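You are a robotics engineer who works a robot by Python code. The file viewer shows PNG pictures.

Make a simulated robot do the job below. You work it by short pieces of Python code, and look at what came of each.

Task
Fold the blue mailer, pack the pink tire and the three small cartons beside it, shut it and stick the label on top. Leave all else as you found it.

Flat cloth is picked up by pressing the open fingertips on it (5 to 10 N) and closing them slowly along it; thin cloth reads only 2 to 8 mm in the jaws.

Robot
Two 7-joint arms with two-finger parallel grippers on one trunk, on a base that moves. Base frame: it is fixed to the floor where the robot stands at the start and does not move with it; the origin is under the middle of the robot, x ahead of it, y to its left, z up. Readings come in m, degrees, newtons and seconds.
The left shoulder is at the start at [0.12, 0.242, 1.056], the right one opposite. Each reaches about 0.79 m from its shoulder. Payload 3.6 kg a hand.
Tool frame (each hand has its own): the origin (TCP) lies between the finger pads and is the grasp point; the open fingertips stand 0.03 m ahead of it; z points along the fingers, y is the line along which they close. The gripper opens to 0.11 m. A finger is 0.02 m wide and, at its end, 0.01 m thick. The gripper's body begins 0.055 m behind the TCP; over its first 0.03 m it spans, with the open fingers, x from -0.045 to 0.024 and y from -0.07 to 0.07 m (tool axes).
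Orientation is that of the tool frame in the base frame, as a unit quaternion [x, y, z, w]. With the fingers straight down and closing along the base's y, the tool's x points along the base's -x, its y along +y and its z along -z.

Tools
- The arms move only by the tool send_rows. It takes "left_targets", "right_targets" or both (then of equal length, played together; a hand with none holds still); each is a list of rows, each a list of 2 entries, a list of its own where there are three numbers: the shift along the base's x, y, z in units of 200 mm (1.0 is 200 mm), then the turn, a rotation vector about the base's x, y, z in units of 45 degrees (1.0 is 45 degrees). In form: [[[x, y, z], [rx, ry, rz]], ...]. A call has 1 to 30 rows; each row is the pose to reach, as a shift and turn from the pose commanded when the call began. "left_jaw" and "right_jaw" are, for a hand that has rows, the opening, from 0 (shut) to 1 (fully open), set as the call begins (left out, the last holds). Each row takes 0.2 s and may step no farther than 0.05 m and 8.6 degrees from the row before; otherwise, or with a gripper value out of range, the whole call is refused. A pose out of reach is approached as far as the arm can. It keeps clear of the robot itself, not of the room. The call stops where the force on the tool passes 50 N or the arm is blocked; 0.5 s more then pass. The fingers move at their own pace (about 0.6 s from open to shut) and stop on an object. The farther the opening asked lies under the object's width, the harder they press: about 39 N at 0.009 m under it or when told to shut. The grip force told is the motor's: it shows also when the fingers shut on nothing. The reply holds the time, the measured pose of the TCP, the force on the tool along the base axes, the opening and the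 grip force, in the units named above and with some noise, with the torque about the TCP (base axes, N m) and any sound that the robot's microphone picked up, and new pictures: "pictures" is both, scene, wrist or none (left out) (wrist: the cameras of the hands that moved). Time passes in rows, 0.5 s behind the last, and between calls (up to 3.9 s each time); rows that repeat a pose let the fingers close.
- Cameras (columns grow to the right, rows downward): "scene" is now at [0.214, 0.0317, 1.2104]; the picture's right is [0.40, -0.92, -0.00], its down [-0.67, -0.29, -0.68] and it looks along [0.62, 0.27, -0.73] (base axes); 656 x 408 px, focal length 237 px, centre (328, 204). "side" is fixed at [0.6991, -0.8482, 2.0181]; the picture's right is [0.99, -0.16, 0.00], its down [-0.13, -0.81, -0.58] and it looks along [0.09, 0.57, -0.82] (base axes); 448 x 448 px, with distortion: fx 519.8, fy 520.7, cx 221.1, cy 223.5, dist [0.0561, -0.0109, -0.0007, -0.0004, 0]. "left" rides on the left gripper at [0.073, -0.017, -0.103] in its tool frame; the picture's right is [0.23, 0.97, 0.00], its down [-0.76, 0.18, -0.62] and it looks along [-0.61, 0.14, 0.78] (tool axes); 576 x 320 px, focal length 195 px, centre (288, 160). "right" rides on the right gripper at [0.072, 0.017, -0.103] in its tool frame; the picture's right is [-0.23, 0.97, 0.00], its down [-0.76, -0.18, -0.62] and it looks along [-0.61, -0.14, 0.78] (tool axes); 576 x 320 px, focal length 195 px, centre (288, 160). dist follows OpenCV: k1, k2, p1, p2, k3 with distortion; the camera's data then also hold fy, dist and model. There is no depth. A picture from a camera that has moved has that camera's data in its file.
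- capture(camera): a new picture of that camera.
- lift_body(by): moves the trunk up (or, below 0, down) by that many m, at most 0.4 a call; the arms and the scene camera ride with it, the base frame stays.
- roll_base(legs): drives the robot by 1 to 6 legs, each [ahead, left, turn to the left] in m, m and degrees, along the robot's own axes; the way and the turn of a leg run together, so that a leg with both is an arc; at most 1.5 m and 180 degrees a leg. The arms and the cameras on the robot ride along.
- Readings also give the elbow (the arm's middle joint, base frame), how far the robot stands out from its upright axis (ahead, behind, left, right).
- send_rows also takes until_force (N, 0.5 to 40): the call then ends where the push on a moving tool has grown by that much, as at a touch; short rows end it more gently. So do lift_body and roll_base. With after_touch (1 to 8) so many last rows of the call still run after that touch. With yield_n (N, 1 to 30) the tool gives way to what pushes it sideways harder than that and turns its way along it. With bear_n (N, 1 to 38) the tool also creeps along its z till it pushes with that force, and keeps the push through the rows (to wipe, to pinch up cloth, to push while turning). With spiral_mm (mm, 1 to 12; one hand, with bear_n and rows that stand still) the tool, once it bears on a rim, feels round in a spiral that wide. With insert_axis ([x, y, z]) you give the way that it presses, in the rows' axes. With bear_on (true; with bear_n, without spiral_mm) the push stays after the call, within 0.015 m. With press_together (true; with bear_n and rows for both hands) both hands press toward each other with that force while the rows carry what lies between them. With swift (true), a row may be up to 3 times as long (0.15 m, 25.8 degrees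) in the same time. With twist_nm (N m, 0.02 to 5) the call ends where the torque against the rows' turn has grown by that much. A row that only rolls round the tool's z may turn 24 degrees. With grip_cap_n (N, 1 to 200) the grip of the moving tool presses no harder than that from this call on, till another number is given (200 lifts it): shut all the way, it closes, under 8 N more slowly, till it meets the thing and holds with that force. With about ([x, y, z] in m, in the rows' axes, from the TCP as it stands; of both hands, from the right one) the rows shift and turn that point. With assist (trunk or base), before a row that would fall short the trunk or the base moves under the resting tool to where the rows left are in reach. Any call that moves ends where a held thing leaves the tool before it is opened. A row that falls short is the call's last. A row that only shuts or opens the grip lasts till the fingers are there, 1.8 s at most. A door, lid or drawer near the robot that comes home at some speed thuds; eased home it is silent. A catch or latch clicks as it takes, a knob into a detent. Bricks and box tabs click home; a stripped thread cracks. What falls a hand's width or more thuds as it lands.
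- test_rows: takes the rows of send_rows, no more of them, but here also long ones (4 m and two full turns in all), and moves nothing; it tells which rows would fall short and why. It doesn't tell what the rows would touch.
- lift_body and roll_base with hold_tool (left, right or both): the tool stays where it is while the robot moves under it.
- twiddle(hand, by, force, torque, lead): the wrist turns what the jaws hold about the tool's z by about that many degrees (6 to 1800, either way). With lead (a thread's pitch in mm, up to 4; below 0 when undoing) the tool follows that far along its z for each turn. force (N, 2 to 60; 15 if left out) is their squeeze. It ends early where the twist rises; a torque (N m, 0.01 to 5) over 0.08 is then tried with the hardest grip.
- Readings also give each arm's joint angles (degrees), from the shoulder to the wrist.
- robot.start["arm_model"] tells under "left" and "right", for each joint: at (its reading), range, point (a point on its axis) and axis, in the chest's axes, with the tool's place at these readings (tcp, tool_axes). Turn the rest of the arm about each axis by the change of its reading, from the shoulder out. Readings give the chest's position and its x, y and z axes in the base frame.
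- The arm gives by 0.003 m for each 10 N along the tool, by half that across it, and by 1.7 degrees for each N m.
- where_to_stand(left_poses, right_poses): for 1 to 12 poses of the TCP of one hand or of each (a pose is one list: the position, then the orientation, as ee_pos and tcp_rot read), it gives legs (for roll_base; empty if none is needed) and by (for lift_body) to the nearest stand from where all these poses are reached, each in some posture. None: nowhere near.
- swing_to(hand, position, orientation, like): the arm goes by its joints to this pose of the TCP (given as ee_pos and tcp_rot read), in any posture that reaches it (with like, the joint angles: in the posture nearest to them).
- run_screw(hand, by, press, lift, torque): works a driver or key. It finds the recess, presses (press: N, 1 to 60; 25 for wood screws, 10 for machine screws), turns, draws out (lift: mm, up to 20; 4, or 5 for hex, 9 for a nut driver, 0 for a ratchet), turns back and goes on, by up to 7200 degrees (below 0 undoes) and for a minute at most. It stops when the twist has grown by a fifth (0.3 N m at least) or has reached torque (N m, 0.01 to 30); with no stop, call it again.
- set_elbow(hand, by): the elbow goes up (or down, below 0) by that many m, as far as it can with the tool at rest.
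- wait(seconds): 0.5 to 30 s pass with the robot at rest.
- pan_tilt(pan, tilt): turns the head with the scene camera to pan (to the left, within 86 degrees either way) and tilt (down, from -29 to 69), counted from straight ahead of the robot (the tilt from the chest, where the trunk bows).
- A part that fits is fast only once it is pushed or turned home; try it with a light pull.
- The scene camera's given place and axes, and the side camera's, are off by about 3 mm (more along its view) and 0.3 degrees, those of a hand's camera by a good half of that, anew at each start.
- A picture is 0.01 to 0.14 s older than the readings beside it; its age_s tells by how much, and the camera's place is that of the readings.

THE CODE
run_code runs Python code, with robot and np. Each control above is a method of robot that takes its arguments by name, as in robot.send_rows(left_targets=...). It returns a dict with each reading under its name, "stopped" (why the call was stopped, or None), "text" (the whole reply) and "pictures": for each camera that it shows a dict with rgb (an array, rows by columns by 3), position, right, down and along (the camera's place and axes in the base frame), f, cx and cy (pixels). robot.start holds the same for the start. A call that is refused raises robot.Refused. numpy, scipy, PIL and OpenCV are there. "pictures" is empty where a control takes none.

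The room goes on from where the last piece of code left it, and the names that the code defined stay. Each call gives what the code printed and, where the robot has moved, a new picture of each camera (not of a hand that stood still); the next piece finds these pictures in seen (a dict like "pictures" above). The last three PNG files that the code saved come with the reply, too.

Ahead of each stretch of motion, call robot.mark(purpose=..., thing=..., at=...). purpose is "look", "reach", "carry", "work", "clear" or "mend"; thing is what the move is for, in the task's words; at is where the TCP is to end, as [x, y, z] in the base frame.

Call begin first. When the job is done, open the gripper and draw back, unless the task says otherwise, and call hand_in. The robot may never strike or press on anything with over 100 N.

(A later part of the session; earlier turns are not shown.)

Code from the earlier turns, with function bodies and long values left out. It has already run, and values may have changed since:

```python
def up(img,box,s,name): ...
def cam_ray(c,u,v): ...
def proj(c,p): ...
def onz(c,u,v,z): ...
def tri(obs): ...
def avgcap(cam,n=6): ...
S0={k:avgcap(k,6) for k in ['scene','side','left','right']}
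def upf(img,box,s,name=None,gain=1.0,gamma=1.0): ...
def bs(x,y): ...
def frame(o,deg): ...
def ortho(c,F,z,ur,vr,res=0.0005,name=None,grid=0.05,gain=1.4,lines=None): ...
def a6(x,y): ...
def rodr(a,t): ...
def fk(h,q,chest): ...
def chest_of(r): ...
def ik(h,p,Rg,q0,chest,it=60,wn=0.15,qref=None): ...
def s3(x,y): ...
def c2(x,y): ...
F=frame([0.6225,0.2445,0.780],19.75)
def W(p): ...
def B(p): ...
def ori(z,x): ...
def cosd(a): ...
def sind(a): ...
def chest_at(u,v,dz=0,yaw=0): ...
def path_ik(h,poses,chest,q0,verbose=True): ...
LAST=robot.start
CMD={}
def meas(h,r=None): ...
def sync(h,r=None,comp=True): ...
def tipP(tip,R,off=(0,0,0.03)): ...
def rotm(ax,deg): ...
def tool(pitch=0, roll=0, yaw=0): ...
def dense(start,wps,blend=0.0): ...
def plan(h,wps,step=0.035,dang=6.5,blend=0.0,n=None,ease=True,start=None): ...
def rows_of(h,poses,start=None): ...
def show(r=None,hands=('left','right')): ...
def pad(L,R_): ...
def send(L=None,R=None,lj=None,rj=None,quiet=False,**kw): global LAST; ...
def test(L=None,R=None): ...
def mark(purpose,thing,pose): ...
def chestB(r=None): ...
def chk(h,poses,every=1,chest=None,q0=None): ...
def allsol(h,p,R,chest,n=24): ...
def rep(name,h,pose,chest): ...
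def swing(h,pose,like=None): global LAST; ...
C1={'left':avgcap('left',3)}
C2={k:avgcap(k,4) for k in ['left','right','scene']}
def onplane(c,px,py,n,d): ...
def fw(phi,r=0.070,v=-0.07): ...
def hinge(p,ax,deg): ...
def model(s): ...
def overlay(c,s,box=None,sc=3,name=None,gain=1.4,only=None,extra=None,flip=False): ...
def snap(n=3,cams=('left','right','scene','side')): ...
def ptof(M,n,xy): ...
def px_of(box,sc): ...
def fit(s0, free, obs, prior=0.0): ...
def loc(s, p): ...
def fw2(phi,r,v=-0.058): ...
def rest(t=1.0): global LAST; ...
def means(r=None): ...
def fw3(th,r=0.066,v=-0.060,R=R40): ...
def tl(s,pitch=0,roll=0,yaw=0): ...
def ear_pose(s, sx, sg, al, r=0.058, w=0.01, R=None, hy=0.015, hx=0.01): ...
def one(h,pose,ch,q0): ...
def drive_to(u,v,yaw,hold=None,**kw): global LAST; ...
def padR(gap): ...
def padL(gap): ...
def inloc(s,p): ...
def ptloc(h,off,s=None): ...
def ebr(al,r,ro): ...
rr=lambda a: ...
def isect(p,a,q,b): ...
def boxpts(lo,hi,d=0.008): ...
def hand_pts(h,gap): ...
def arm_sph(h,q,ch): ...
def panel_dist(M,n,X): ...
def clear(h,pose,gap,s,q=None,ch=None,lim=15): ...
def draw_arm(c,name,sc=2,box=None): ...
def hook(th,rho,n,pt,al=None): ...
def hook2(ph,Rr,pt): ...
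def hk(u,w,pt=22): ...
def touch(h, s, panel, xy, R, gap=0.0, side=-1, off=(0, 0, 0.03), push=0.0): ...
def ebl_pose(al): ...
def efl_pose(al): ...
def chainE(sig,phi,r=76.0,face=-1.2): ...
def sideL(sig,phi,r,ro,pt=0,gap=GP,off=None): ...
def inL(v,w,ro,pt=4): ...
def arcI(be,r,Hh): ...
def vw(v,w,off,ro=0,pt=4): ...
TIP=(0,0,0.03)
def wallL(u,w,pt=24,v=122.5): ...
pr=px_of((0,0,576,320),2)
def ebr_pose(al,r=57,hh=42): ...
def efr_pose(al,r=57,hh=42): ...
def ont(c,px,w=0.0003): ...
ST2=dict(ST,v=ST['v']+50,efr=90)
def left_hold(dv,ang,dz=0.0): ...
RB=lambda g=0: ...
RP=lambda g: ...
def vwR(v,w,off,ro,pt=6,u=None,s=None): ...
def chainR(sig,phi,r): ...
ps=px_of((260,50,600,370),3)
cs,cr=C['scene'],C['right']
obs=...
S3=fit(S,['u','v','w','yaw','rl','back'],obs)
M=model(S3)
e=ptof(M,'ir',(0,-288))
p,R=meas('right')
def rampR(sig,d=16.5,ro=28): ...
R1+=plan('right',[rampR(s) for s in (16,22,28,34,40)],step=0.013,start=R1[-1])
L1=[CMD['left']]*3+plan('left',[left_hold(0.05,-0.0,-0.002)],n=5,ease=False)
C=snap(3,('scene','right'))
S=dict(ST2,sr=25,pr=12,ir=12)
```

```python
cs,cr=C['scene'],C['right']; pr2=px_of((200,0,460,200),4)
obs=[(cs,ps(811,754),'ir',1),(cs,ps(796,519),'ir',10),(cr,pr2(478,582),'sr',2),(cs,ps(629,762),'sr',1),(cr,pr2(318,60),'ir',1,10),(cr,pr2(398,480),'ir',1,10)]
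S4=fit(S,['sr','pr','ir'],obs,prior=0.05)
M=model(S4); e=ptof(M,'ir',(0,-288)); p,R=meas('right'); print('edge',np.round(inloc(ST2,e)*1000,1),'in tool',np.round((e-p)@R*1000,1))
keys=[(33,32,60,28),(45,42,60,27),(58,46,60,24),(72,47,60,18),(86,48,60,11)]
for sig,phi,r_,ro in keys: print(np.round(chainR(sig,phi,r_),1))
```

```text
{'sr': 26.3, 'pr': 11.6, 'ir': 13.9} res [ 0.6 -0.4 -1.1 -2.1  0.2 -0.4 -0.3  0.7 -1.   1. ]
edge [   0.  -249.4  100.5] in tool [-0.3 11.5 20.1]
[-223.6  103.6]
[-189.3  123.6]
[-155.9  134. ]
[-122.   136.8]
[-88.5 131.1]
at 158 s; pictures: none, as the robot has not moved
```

```python
sync('right')
GR=0.07
def kR(sig,phi,r_,ro,pt=6,g=GR):
    v,w=chainR(sig,phi,r_); return vwR(v,w,RB(g),ro,pt)
wps=[kR(45,42,60,27),kR(58,46,60,23),kR(72,47,60,17),kR(86,49,60,10),kR(90,60,60,6),kR(91,75,60,2),kR(91,88,60,0)]
R1=[CMD['right']]+plan('right',wps,step=0.014,dang=4,blend=0.006)
print(len(R1)); print(clear('right',R1[-1],GR,dict(ST2,sr=91,pr=44,ir=44)))
mark('work','fold the mailer\'s right side over the ears',R1[-1])
r=send(None,R1,rj=GR)
print(ptloc('right',RP(GR),ST2))
C=snap(3,('scene','right'))
S=dict(ST2,sr=90,pr=42,ir=46)
overlay(C['scene'],S,(260,100,560,350),3,'a.png')
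overlay(C['right'],S,None,2,'b.png',gain=1.6,only=['sr','pr','ir','ebr','efr','base','front'])
```

```text
16
{'fing-ir': -1}
left tip [ 14.  170.7   9.1] z [ 0.37  0.02 -0.93] x [-0.93 -0.04 -0.37] F [ 0.19  2.91 11.2 ] M [-0.143  0.933 -0.07 ] gap 8.8 grip 38.7 q [ 93  48 -87 119  87 -96  98] dcmd [0.  0.7 2.7]
right tip [ 20.6 -51.6  85.8] z [ 0.1   0.01 -0.99] x [-0.99 -0.07 -0.11] F [ 1.59 -1.21  0.9 ] M [0.061 0.021 0.   ] gap 69.3 grip 0.1 q [ 127   15 -111   98 -102   85 -123] dcmd [ 0.4  2.2 -1.5]
t 162.5 stopped None ["right joints allow a turn about the tool's z of: [320.0, -50.0]", 'stops so far: 1, the hardest at 52 N']
[  2.7 -66.9  85.7]
at 163 s; pictures: scene, right, side, a.png, b.png
```

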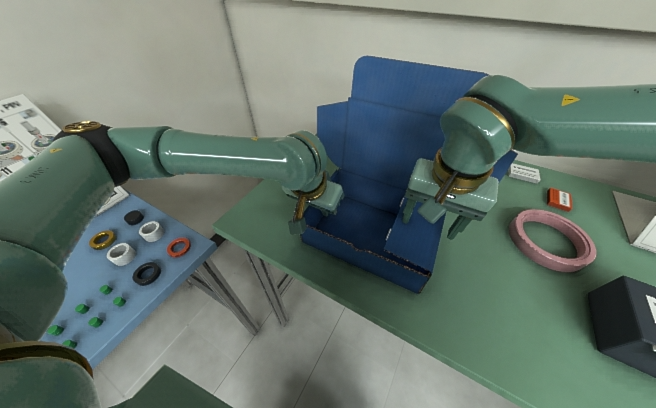

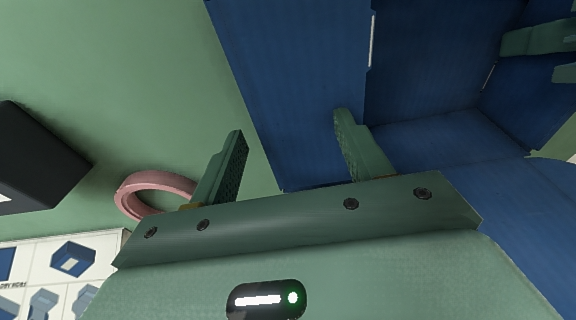

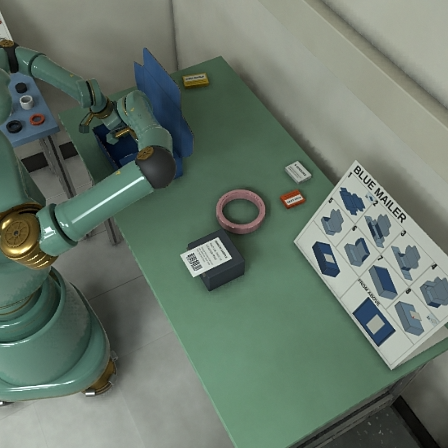

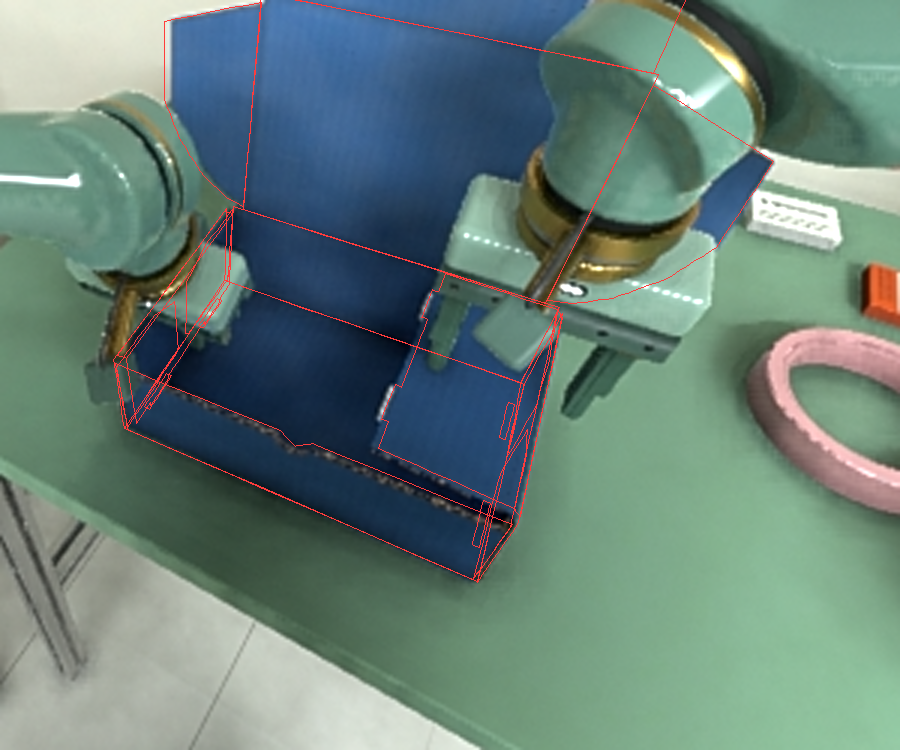

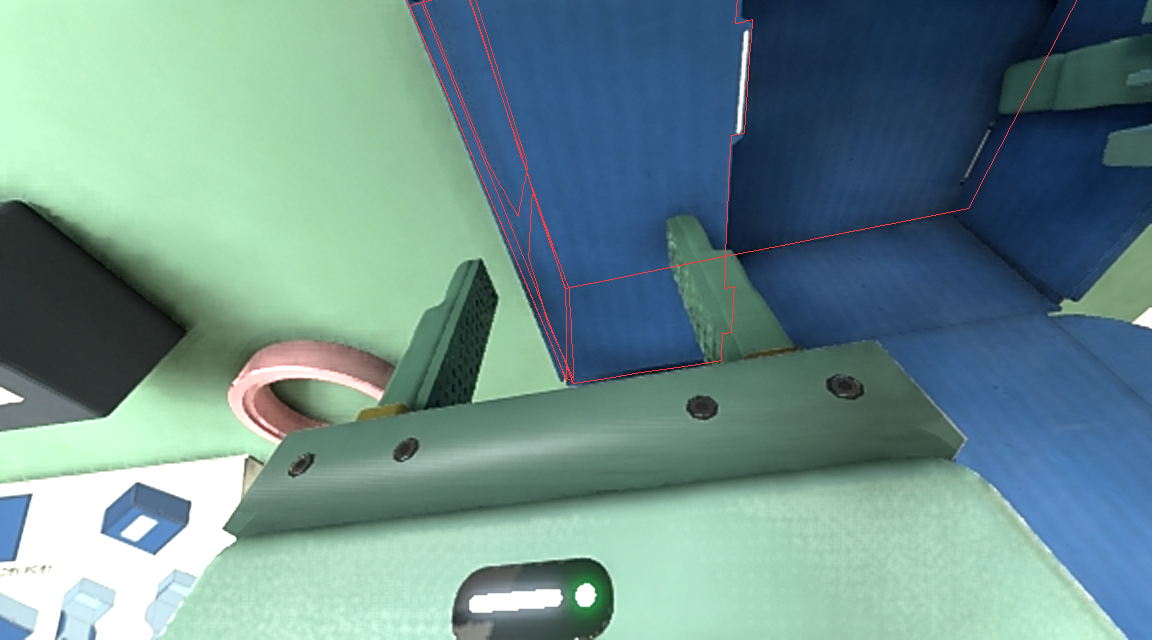

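```python
sync('right')
t1=vwR(-70,50,RP(GR),0,9,u=0.004)
R1=plan('right',[t1],n=15,ease=False)
mark('work','fold the mailer\'s right inner wall',t1)
r=send(None,R1,until_force=16)
print(ptloc('right',RP(GR),ST2))
```

```text
left tip [ 13.8 170.6   9.2] z [ 0.37  0.02 -0.93] x [-0.93 -0.05 -0.38] F [1.18 0.32 8.3 ] M [-0.107  0.974  0.02 ] gap 8.8 grip 39.2 q [ 93  48 -87 119  87 -96  98] dcmd [-0.2  0.6  2.8]
right tip [ 22.8 -53.7  52.6] z [ 0.15  0.01 -0.99] x [-0.99 -0.07 -0.15] F [-0.28  0.1   2.6 ] M [ 0.131  0.038 -0.01 ] gap 69.8 grip 0.3 q [ 124   15 -113  100 -108   81 -118] dcmd [0.7 1.  2.3]
t 165.8 stopped None ["right joints allow a turn about the tool's z of: [320.0, -50.0]", 'stops so far: 1, the hardest at 52 N']
[  4.7 -69.1  52.3]
at 166 s; pictures: scene, right, side
```

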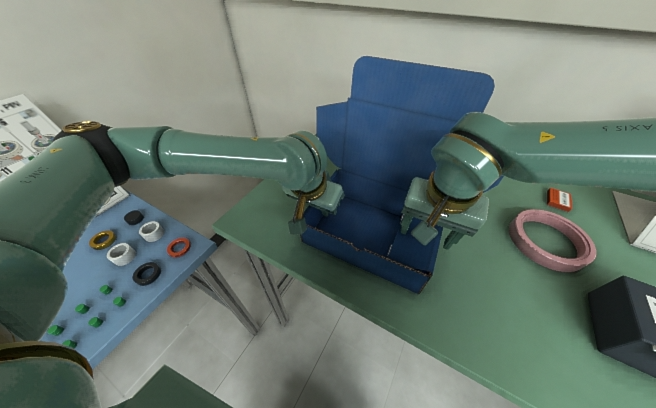

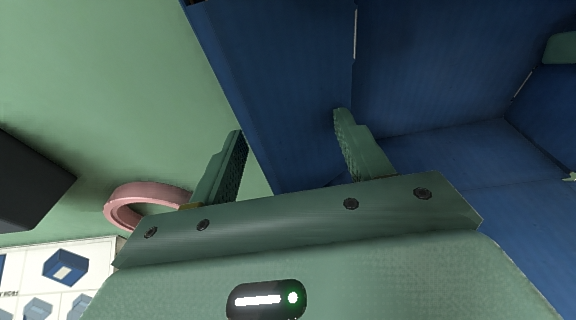

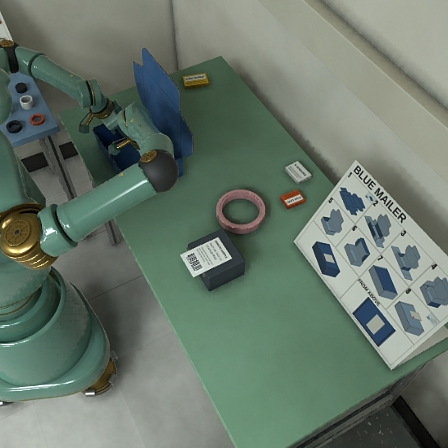

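```python
mark('work','fold the mailer\'s right inner wall',vwR(-122.5,21,TIP,0,24,u=0.016))
for (v,w,pt,u,g,n) in ((-110,43,13,0.007,0.044,4),(-118,33,18,0.011,0.028,4),(-122.5,21,24,0.016,0.0135,5)):
    r=send(None,plan('right',[vwR(v,w,TIP,0,pt,u=u)],n=n,ease=False),rj=g,grip_cap_n=15,quiet=True)
    f=np.array(r['right_ft_force'])@F[1]
    print(ptloc('right',TIP,ST2),np.round(f,1),r['right_finger_gap'],r['right_gripper_force'],r['stopped'])
    if r['stopped'] or np.linalg.norm(f)>16: break
show()
```

```text
[   7.6 -109.7   43.7] [0.2 1.3 1. ] 0.0466 1.1 None
[  10.4 -117.9   35.6] [-0.3  2.2  1.2] 0.028 1.3 None
[  13.  -118.6   30.7] [-9.2  6.6 23. ] 0.0233 15.8 None
left tip [ 15.2 169.8   8.2] z [ 0.37  0.02 -0.93] x [-0.93 -0.05 -0.38] F [ 4.92 -1.98  9.4 ] M [-0.132  0.993 -0.01 ] gap 8.8 grip 39.4 q [ 93  48 -87 119  88 -96  98] dcmd [ 1.2 -0.2  1.8]
right tip [ 32.  -67.7  31. ] z [ 0.4   0.04 -0.91] x [-0.91 -0.06 -0.41] F [-9.21  6.6  23.  ] M [ 0.528  0.14  -0.07 ] gap 23.3 grip 15.8 q [ 126   16 -120  112 -127   74  -97] dcmd [-3.2  3.2  9.7]
t 169.6 stopped None ["right joints allow a turn about the tool's z of: [300.0, -90.0]", 'stops so far: 1, the hardest at 52 N']
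at 170 s; pictures: scene, right, side
```

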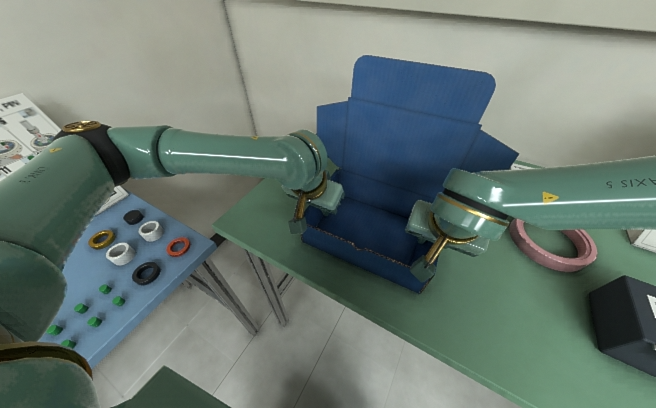

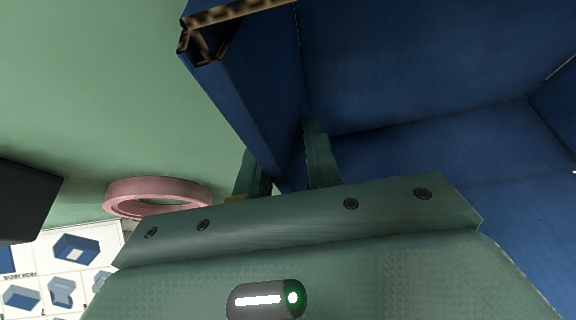

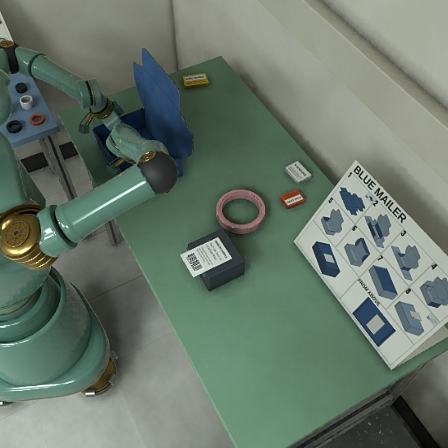

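```python
C=snap(4,('scene','right','left'))
overlay(C['right'],None,(160,0,380,200),5,'a.png',gain=2.4)
S=dict(ST2,sr=86,pr=70,ir=95)
overlay(C['right'],S,(160,0,380,200),5,'b.png',gain=2.4,only=['sr','pr','ir','slotr0','slotr1','front'])
overlay(C['left'],None,(0,40,140,200),6,'c.png',gain=2.4)
```

```text
at 170 s; pictures: a.png, b.png, c.png
```

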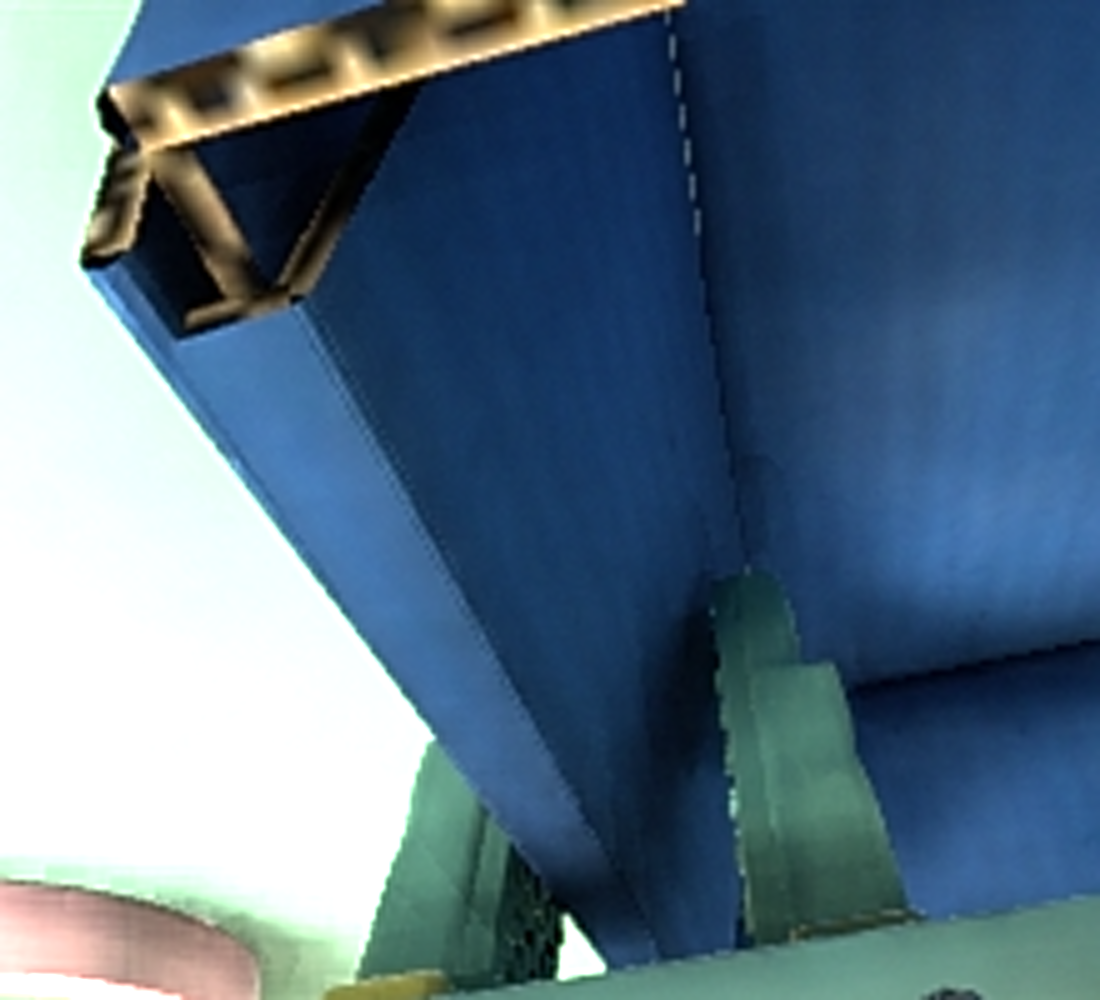

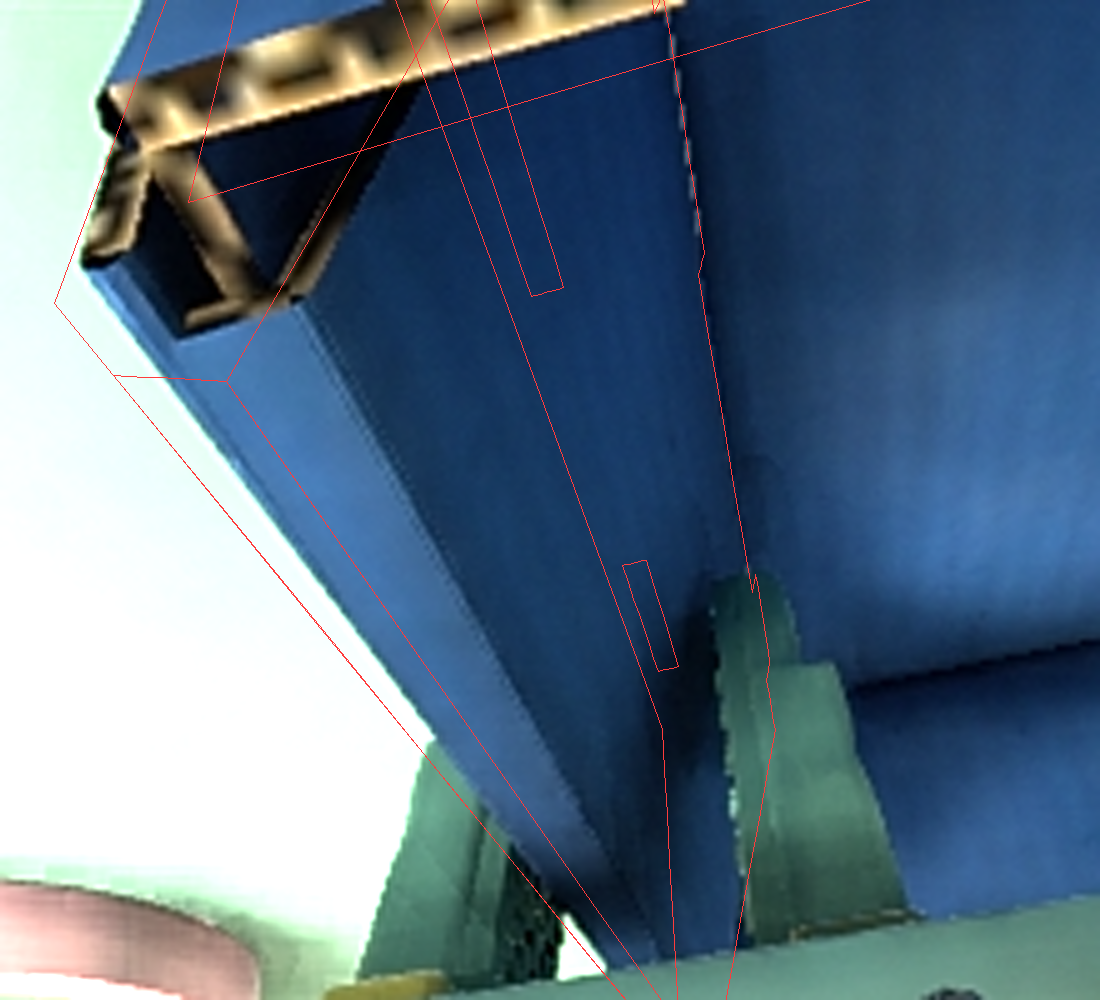

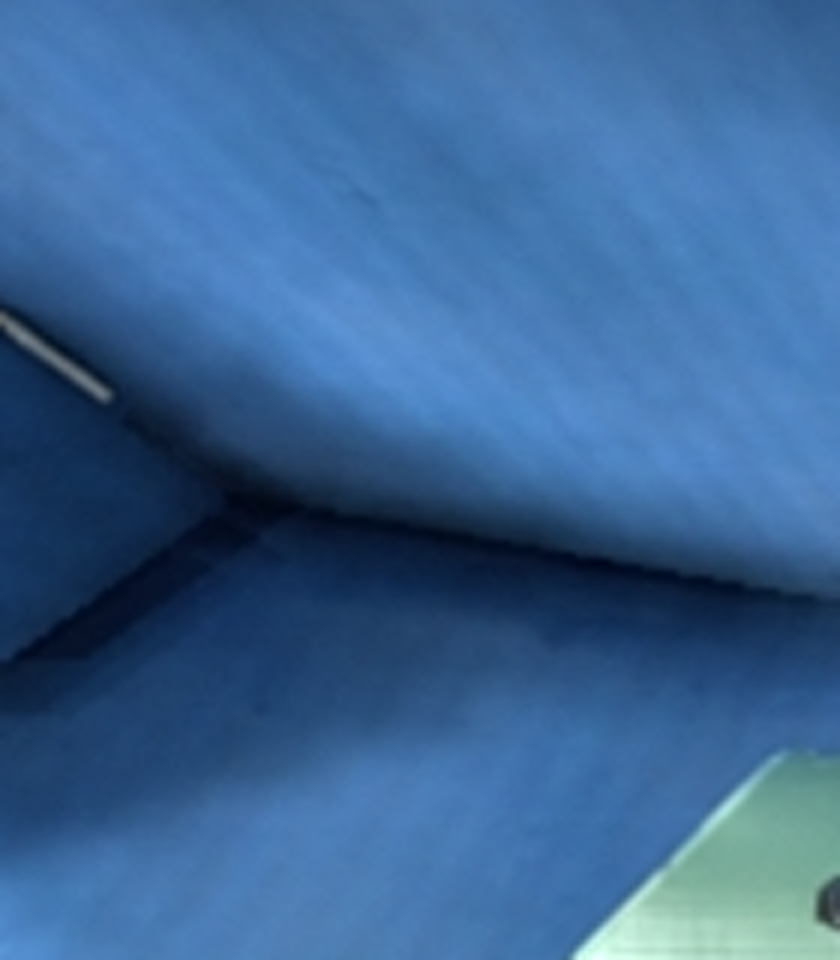

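```python
t1=vwR(-122.5,33,TIP,0,24,u=0.012)
mark('work','press the right inner wall out against the ears',t1)
r=send(None,plan('right',[t1],n=3,ease=False)+[t1]*2,rj=0.008,grip_cap_n=20)
print(ptloc('right',TIP,ST2))
```

```text
left tip [ 14.6 167.7   9.4] z [ 0.37  0.02 -0.93] x [-0.93 -0.05 -0.37] F [-0.42 -4.42  9.8 ] M [-0.268  0.851 -0.01 ] gap 8.8 grip 38.8 q [ 93  48 -87 119  88 -96  98] dcmd [ 0.6 -2.1  3. ]
right tip [ 31.6 -72.3  34.6] z [ 0.4   0.04 -0.92] x [-0.91 -0.05 -0.4 ] F [-0.17  5.16  0.9 ] M [ 0.523  0.067 -0.06 ] gap 19.5 grip 16.1 q [ 127   16 -120  113 -127   75  -96] dcmd [ 0.5 -1.   1.4]
t 171.0 stopped None ["right joints allow a turn about the tool's z of: [300.0, -90.0]", 'stops so far: 1, the hardest at 52 N']
[  12.2 -123.2   34.3]
at 171 s; pictures: scene, right, side
```

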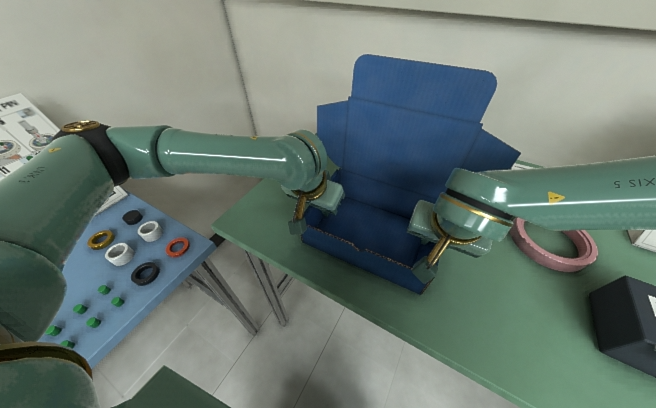

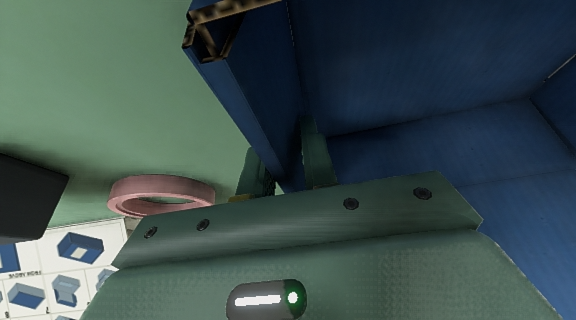

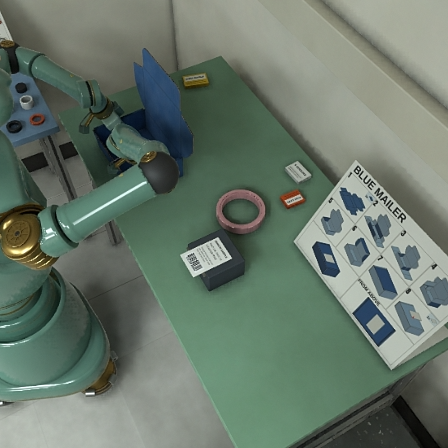

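```python
t1=vwR(-122.5,24,TIP,0,24,u=0.015)
mark('mend','the right inner wall, whose tabs drag on the floor',t1)
r=send(None,[CMD['right']]+plan('right',[t1],n=2,ease=False),rj=0.029,quiet=True)
print(ptloc('right',TIP,ST2),np.round(np.array(r['right_ft_force'])@F[1],1),r['right_finger_gap'],r['right_gripper_force'])
mark('work','press the right inner wall out against the ears',t1)
r=send(None,[t1]*4,rj=0.0,grip_cap_n=30)
print(ptloc('right',TIP,ST2))
C=snap(3,('right',))
overlay(C['right'],None,(160,0,380,200),5,'a.png',gain=2.4)
```

```text
[  15.6 -121.8   23.8] [ 0.1  1.5 -0.1] 0.0286 0.0
left tip [ 14.9 169.7   9.2] z [ 0.37  0.03 -0.93] x [-0.93 -0.05 -0.37] F [-0.69  1.63 10.6 ] M [-0.04   0.896  0.17 ] gap 8.8 grip 39.2 q [ 93  48 -87 119  88 -96  98] dcmd [ 0.9 -0.4  2.8]
right tip [ 35.8 -73.5  25.4] z [ 0.4   0.02 -0.92] x [-0.91 -0.06 -0.4 ] F [ 0.7  -3.97 -0.4 ] M [ 0.091 -0.012 -0.18 ] gap 9.0 grip 27.4 q [ 126   15 -121  112 -128   75  -97] dcmd [ 1.6 -1.9  1.2]
t 174.5 stopped None ["right joints allow a turn about the tool's z of: [300.0, -90.0]", 'stops so far: 1, the hardest at 52 N']
[  16.4 -124.7   25.1]
at 175 s; pictures: scene, right, side, a.png
```

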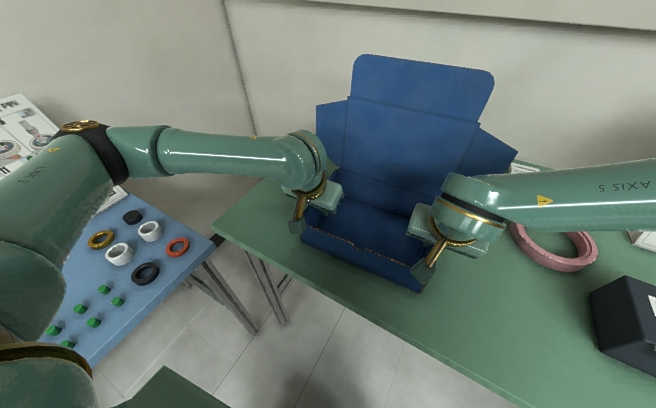

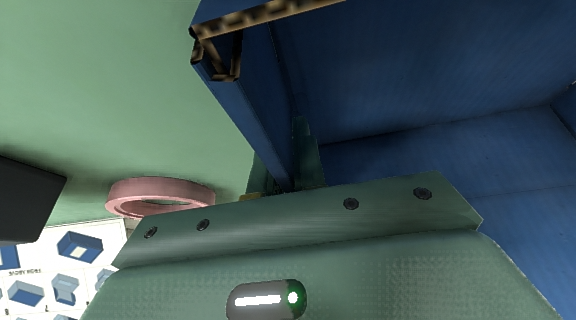

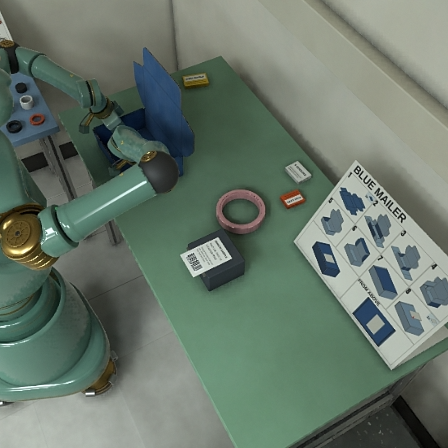

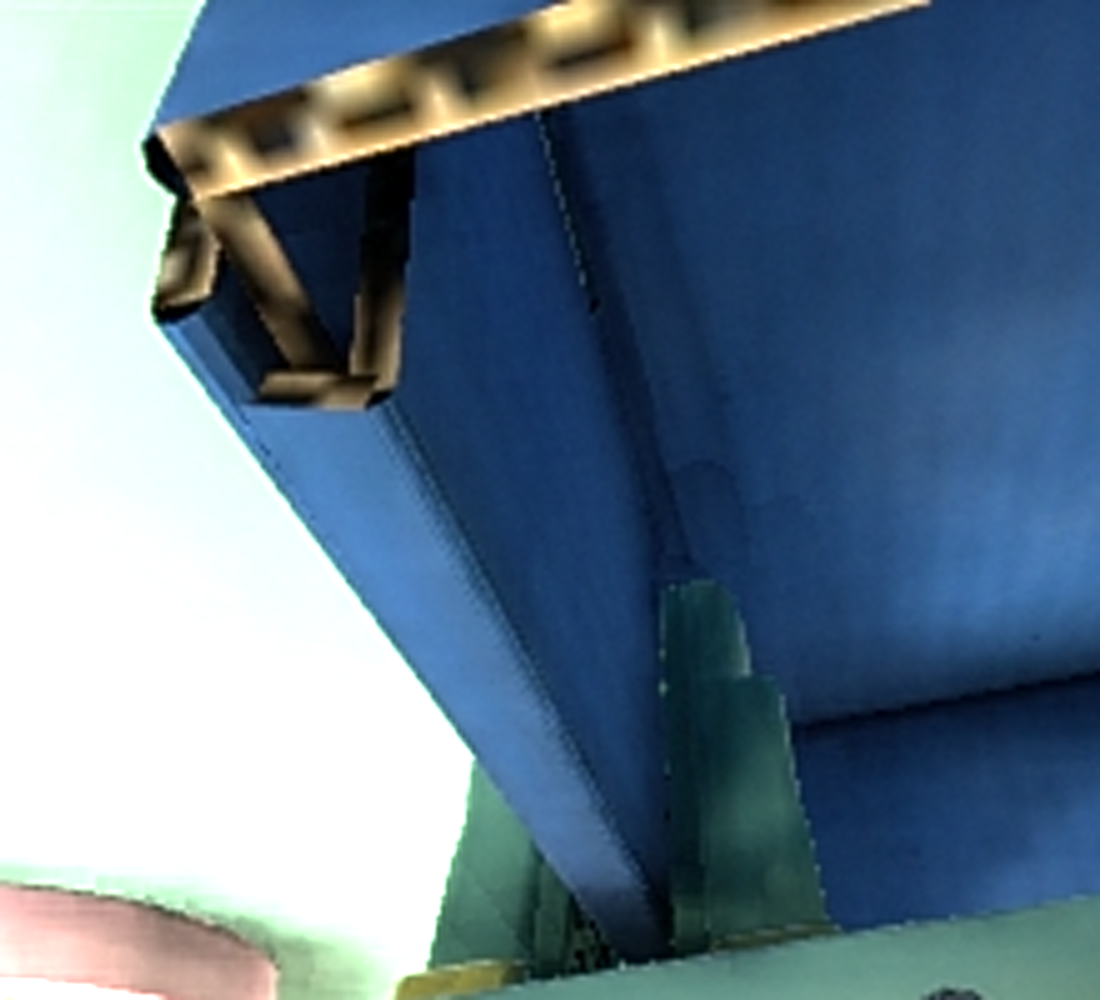

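```python
mark('work','press the right inner wall down into its slots',vwR(-123,10,TIP,0,24,u=0.015))
c0=CMD['right']
r=send(None,[c0]*14,rj=0.008,bear_n=34,insert_axis=[0,0,-1])
print(ptloc('right',TIP,ST2),ptloc('right',(0.024,0,-0.055),ST2)); means()
```

```text
left tip [ 15.  170.7   9.1] z [ 0.37  0.03 -0.93] x [-0.93 -0.05 -0.37] F [1.86 4.01 9.5 ] M [-0.109  1.027  0.06 ] gap 8.8 grip 39.0 q [ 93  48 -87 119  88 -96  98] dcmd [1.1 0.6 2.7]
right tip [ 31.6 -73.6   8. ] z [ 0.38  0.02 -0.93] x [-0.92 -0.06 -0.38] F [-1.66 -9.07 31.8 ] M [-0.217  0.875 -0.16 ] gap 9.8 grip 6.4 q [ 124   15 -122  110 -128   74  -97] dcmd [-2.  -1.5  9. ]
t 179.0 stopped None ["right joints allow a turn about the tool's z of: [290.0, -100.0]", 'heard: click, click', 'stops so far: 1, the hardest at 52 N']
[  12.1 -124.5    7.7] [ -42.1 -124.    77.4]
{'left_mean force': array([2.59, 3.66, 8.5 ]), 'right_mean force': array([ -0.11, -10.14,  33.37])}
at 179 s; pictures: scene, right, side
```

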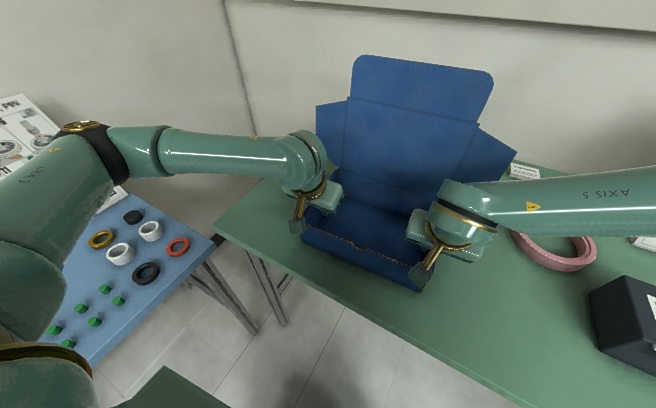

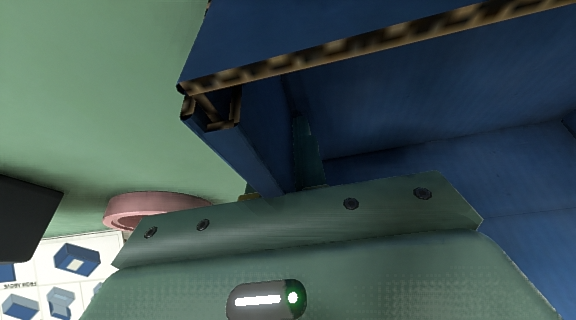

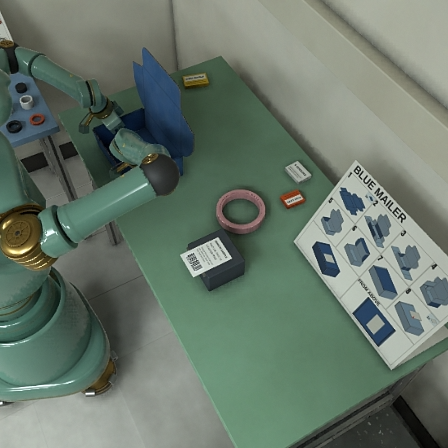

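```python
ST=dict(ST2,sr=90,pr=85,ir=95,ebr=90,efr=90,back=88,front=88)
C3=snap(6,('scene','side'))
print({n:list(x.keys()) for n,x in (('S0',S0),('C1',C1),('C2',C2))})
for n,x in (('S0',S0),('C1',C1),('C2',C2),('C3',C3)):
    if 'scene' in x: print(n,np.round(B(x['scene']['position']),3))
overlay(C3['side'],None,(170,60,340,250),6,'a.png',gain=1.1)
overlay(C3['side'],None,(0,130,220,448),3,'b.png',gain=1.3)
```

```text
{'S0': ['scene', 'side', 'left', 'right'], 'C1': ['left'], 'C2': ['left', 'right', 'scene']}
S0 [-0.456 -0.062  0.43 ]
C2 [-0.457 -0.062  0.432]
C3 [-0.301 -0.026  0.432]
at 179 s; pictures: a.png, b.png
```

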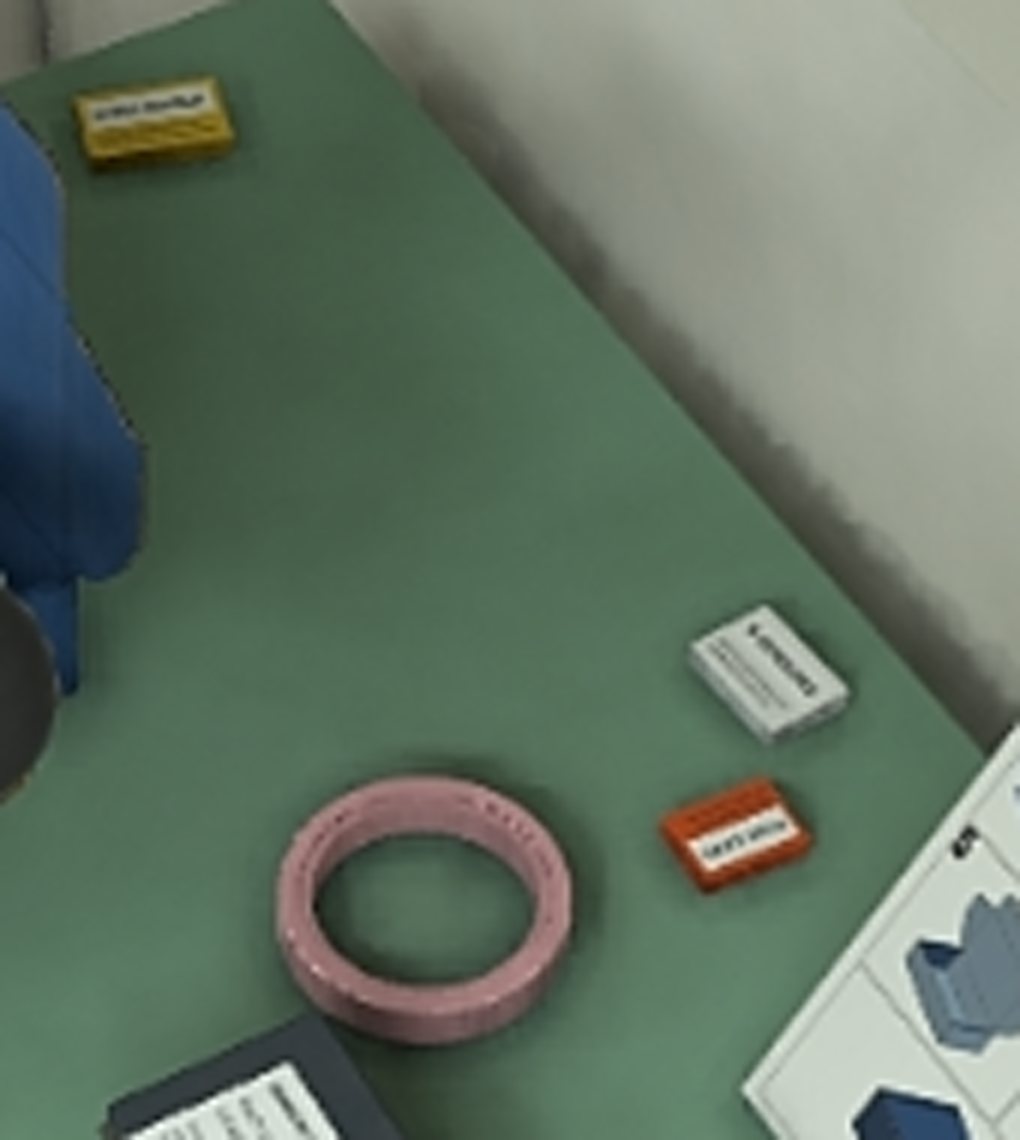

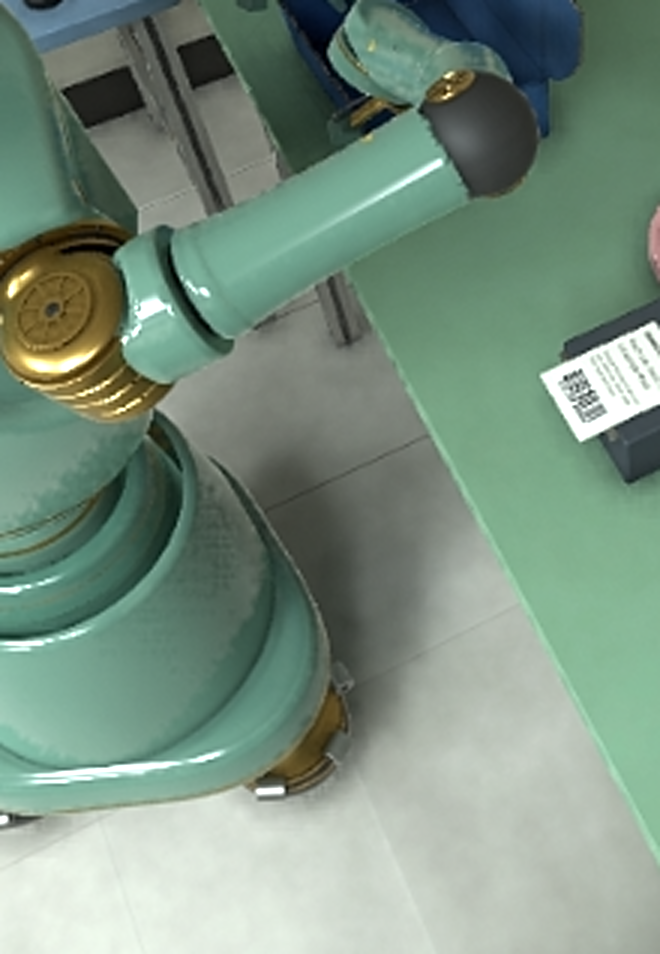

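```python
sd=C3['side']; p6=px_of((170,60,340,250),6)
tops={'yel':[(73,95),(217,76),(235,135),(87,158)],'wht':[(690,646),(765,604),(850,690),(772,733)],'red':[(663,820),(767,776),(813,835),(706,882)]}
for n,P in tops.items():
    X=np.array([ont(sd,p6(*p),0.019) for p in P]); c=X.mean(0); e1=(X[1]-X[0]+X[2]-X[3])/2; e2=(X[0]-X[3]+X[1]-X[2])/2
    print(n,np.round(c*1000,1),np.round(np.linalg.norm(e1)*1000,1),round(np.degrees(np.arctan2(e1[1],e1[0])),1),np.round(np.linalg.norm(e2)*1000,1),round(np.degrees(np.arctan2(e2[1],e2[0])),1))
overlay(cs,None,(495,150,605,280),8,'a.png',gain=1.1)
px=proj(S0['scene'],W([0.335,0.30,0.01]))[0]; print(px)
overlay(S0['scene'],None,(int(px[0])-30,int(px[1])-25,int(px[0])+30,int(px[1])+25),12,'b.png',gain=1.1)
overlay(S0['scene'],None,None,2,'c.png',gain=1.1)
```

```text
yel [335.1 290.6  19. ] 87.7 -16.3 55.2 72.7
wht [ 417.4 -242.    19. ] 50.4 5.7 69.6 94.3
red [ 346.1 -321.5   19. ] 61.3 -1.1 42.4 87.9
[242.0520457  118.07545569]
at 179 s; pictures: a.png, b.png, c.png
```

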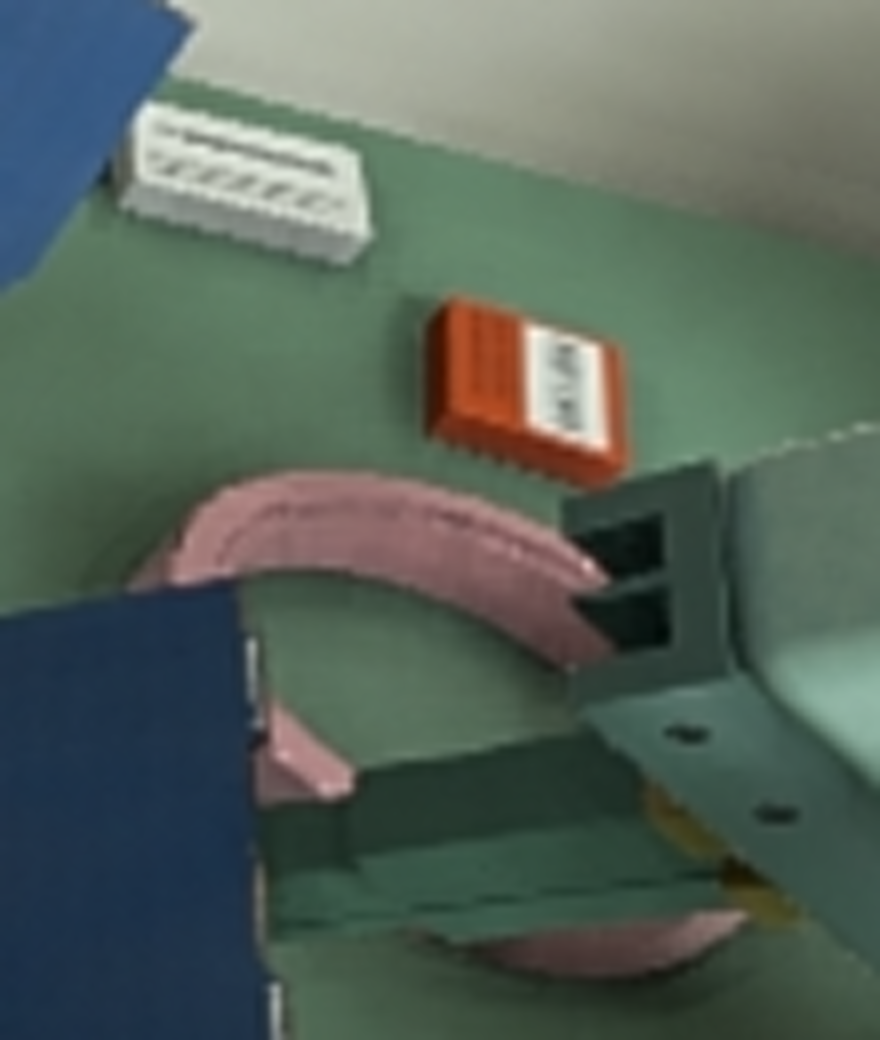

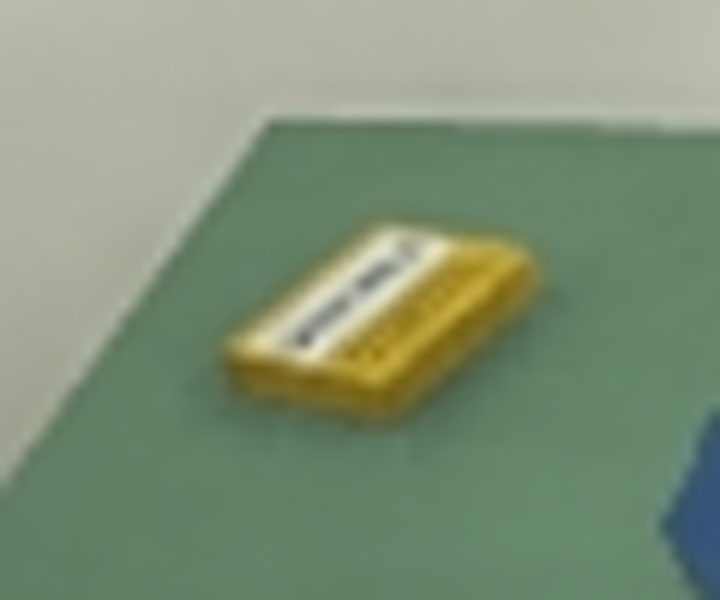

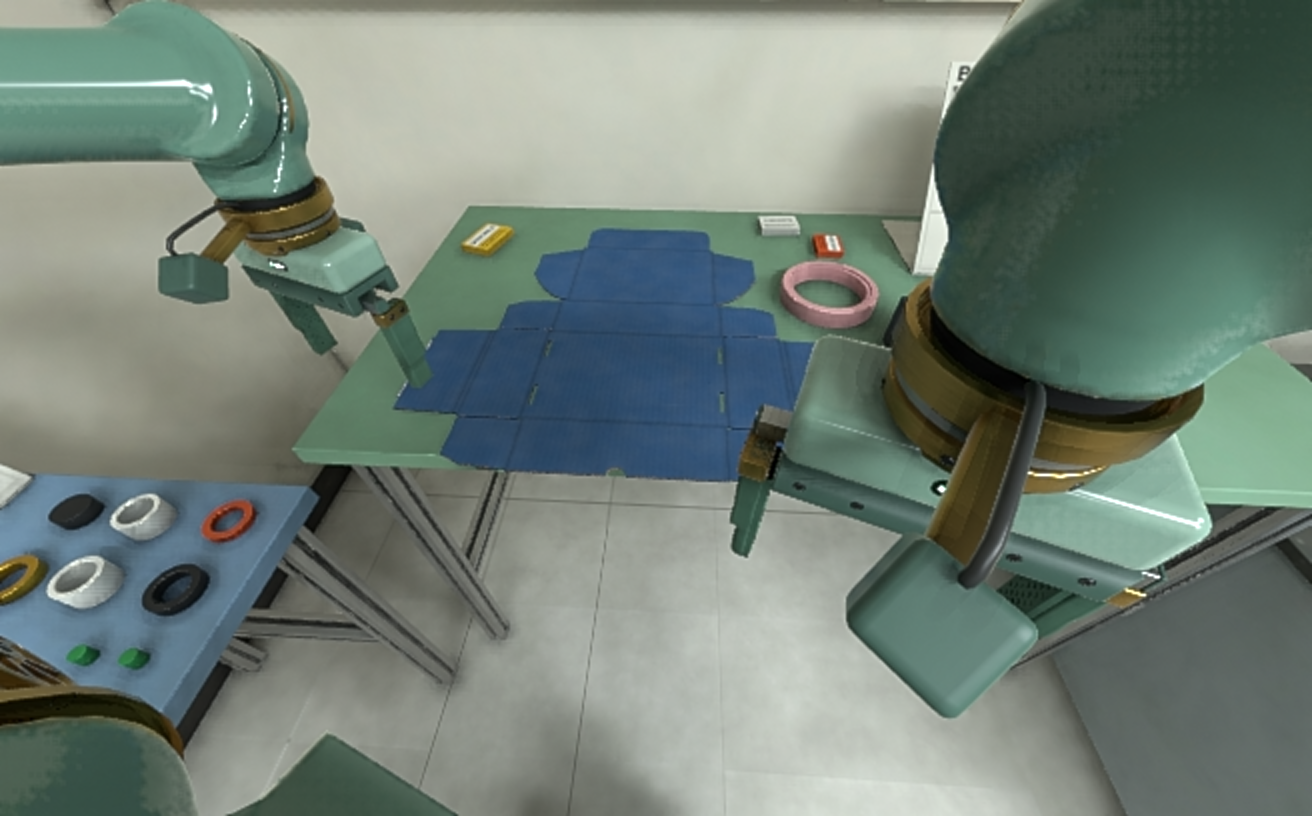

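```python
s0=S0['scene']
for n,p in (('LF foot',(452,682)),('LB foot',(500,637)),('R foot?',(1025,668)),('grey a',(1052,660)),('grey b',(1128,815)),('blue foot',(250,668))):
    print(n,np.round(ont(s0,(p[0]/2-.5,p[1]/2-.5),-0.78),3))
p3=px_of((0,130,220,448),3)
for n,p in (('leg',(345,345)),('wheel front',(355,690)),('wheel',(335,765)),('wheel b',(270,798))):
    print(n,np.round(ont(sd,p3(*p),-0.75),3))
x,y,hd=LAST['robot x, y, heading']; st=B([x,y,0]); print(st,hd-19.75)
ex=[]
for z,r_ in ((0.1,0.3),(0.2,0.25),(0.4,0.2),(0.6,0.17),(0.77,0.15),(0.77,0.2)):
    a=np.linspace(0,2*np.pi,40); ex.append(np.c_[st[0]+r_*np.cos(a),st[1]+r_*np.sin(a),np.full(40,z-0.78)])
overlay(sd,None,(0,100,220,448),3,'a.png',gain=1.3,extra=ex)
overlay(S0['side'],None,None,2,'b.png',gain=1.2)
print(robot.start['text'][:1500])
```

```text
LF foot [-0.212  0.419 -0.78 ]
LB foot [-0.111  0.338 -0.78 ]
R foot? [-0.101 -0.892 -0.78 ]
grey a [-0.08  -0.962 -0.78 ]
grey b [-0.355 -0.972 -0.78 ]
blue foot [-0.213  0.895 -0.78 ]
leg [-0.105  0.302 -0.75 ]
wheel front [-0.294 -0.205 -0.75 ]
wheel [-0.353 -0.284 -0.75 ]
wheel b [-0.44  -0.283 -0.75 ]
[-0.5056915  -0.08151333 -0.78      ] 7.149999999999999
time: 0.0
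left_ee_pos: [0.419, 0.4141, 0.9371]
left_tcp_rot: [-0.002, 1.0, -0.001, 0.0]
left_ft_force: [-0.5, -0.5, -0.1]
left_moment: [-0.02, -0.02, 0.03]
left_finger_gap: 0.1099
left_gripper_force: 0.1
left_joint angles: [12.3, 109.1, 6.0, 120.1, 137.5, -98.4, 60.7]
left_elbow: [0.1564, 0.5354, 1.1592]
right_ee_pos: [0.3474, -0.0244, 0.9975]
right_tcp_rot: [0.0, 1.0, 0.001, -0.001]
right_ft_force: [0.0, 0.1, 0.3]
right_moment: [0.0, 0.01, -0.03]
right_finger_gap: 0.1099
right_gripper_force: 0.0
right_joint angles: [119.5, 15.8, -74.5, 122.5, -111.2, 122.4, -112.3]
right_elbow: [0.4166, -0.3019, 1.136]
trunk travel left (down, up): [-0.175, 0.588]
robot x, y, heading: [0.0009, 0.0005, 0.0]
stands out: [0.489, 0.304, 0.611, 0.367]
chest position: [0.1012, 0.0004, 1.0618]
chest axes: [[0.9595, -0.0001, -0.2818], [0.0, 1.0, -0.0002], [0.2818, 0.0002, 0.9595]]
head pan, tilt: [23.3, 47.3]
at 179 s; pictures: a.png, b.png
```

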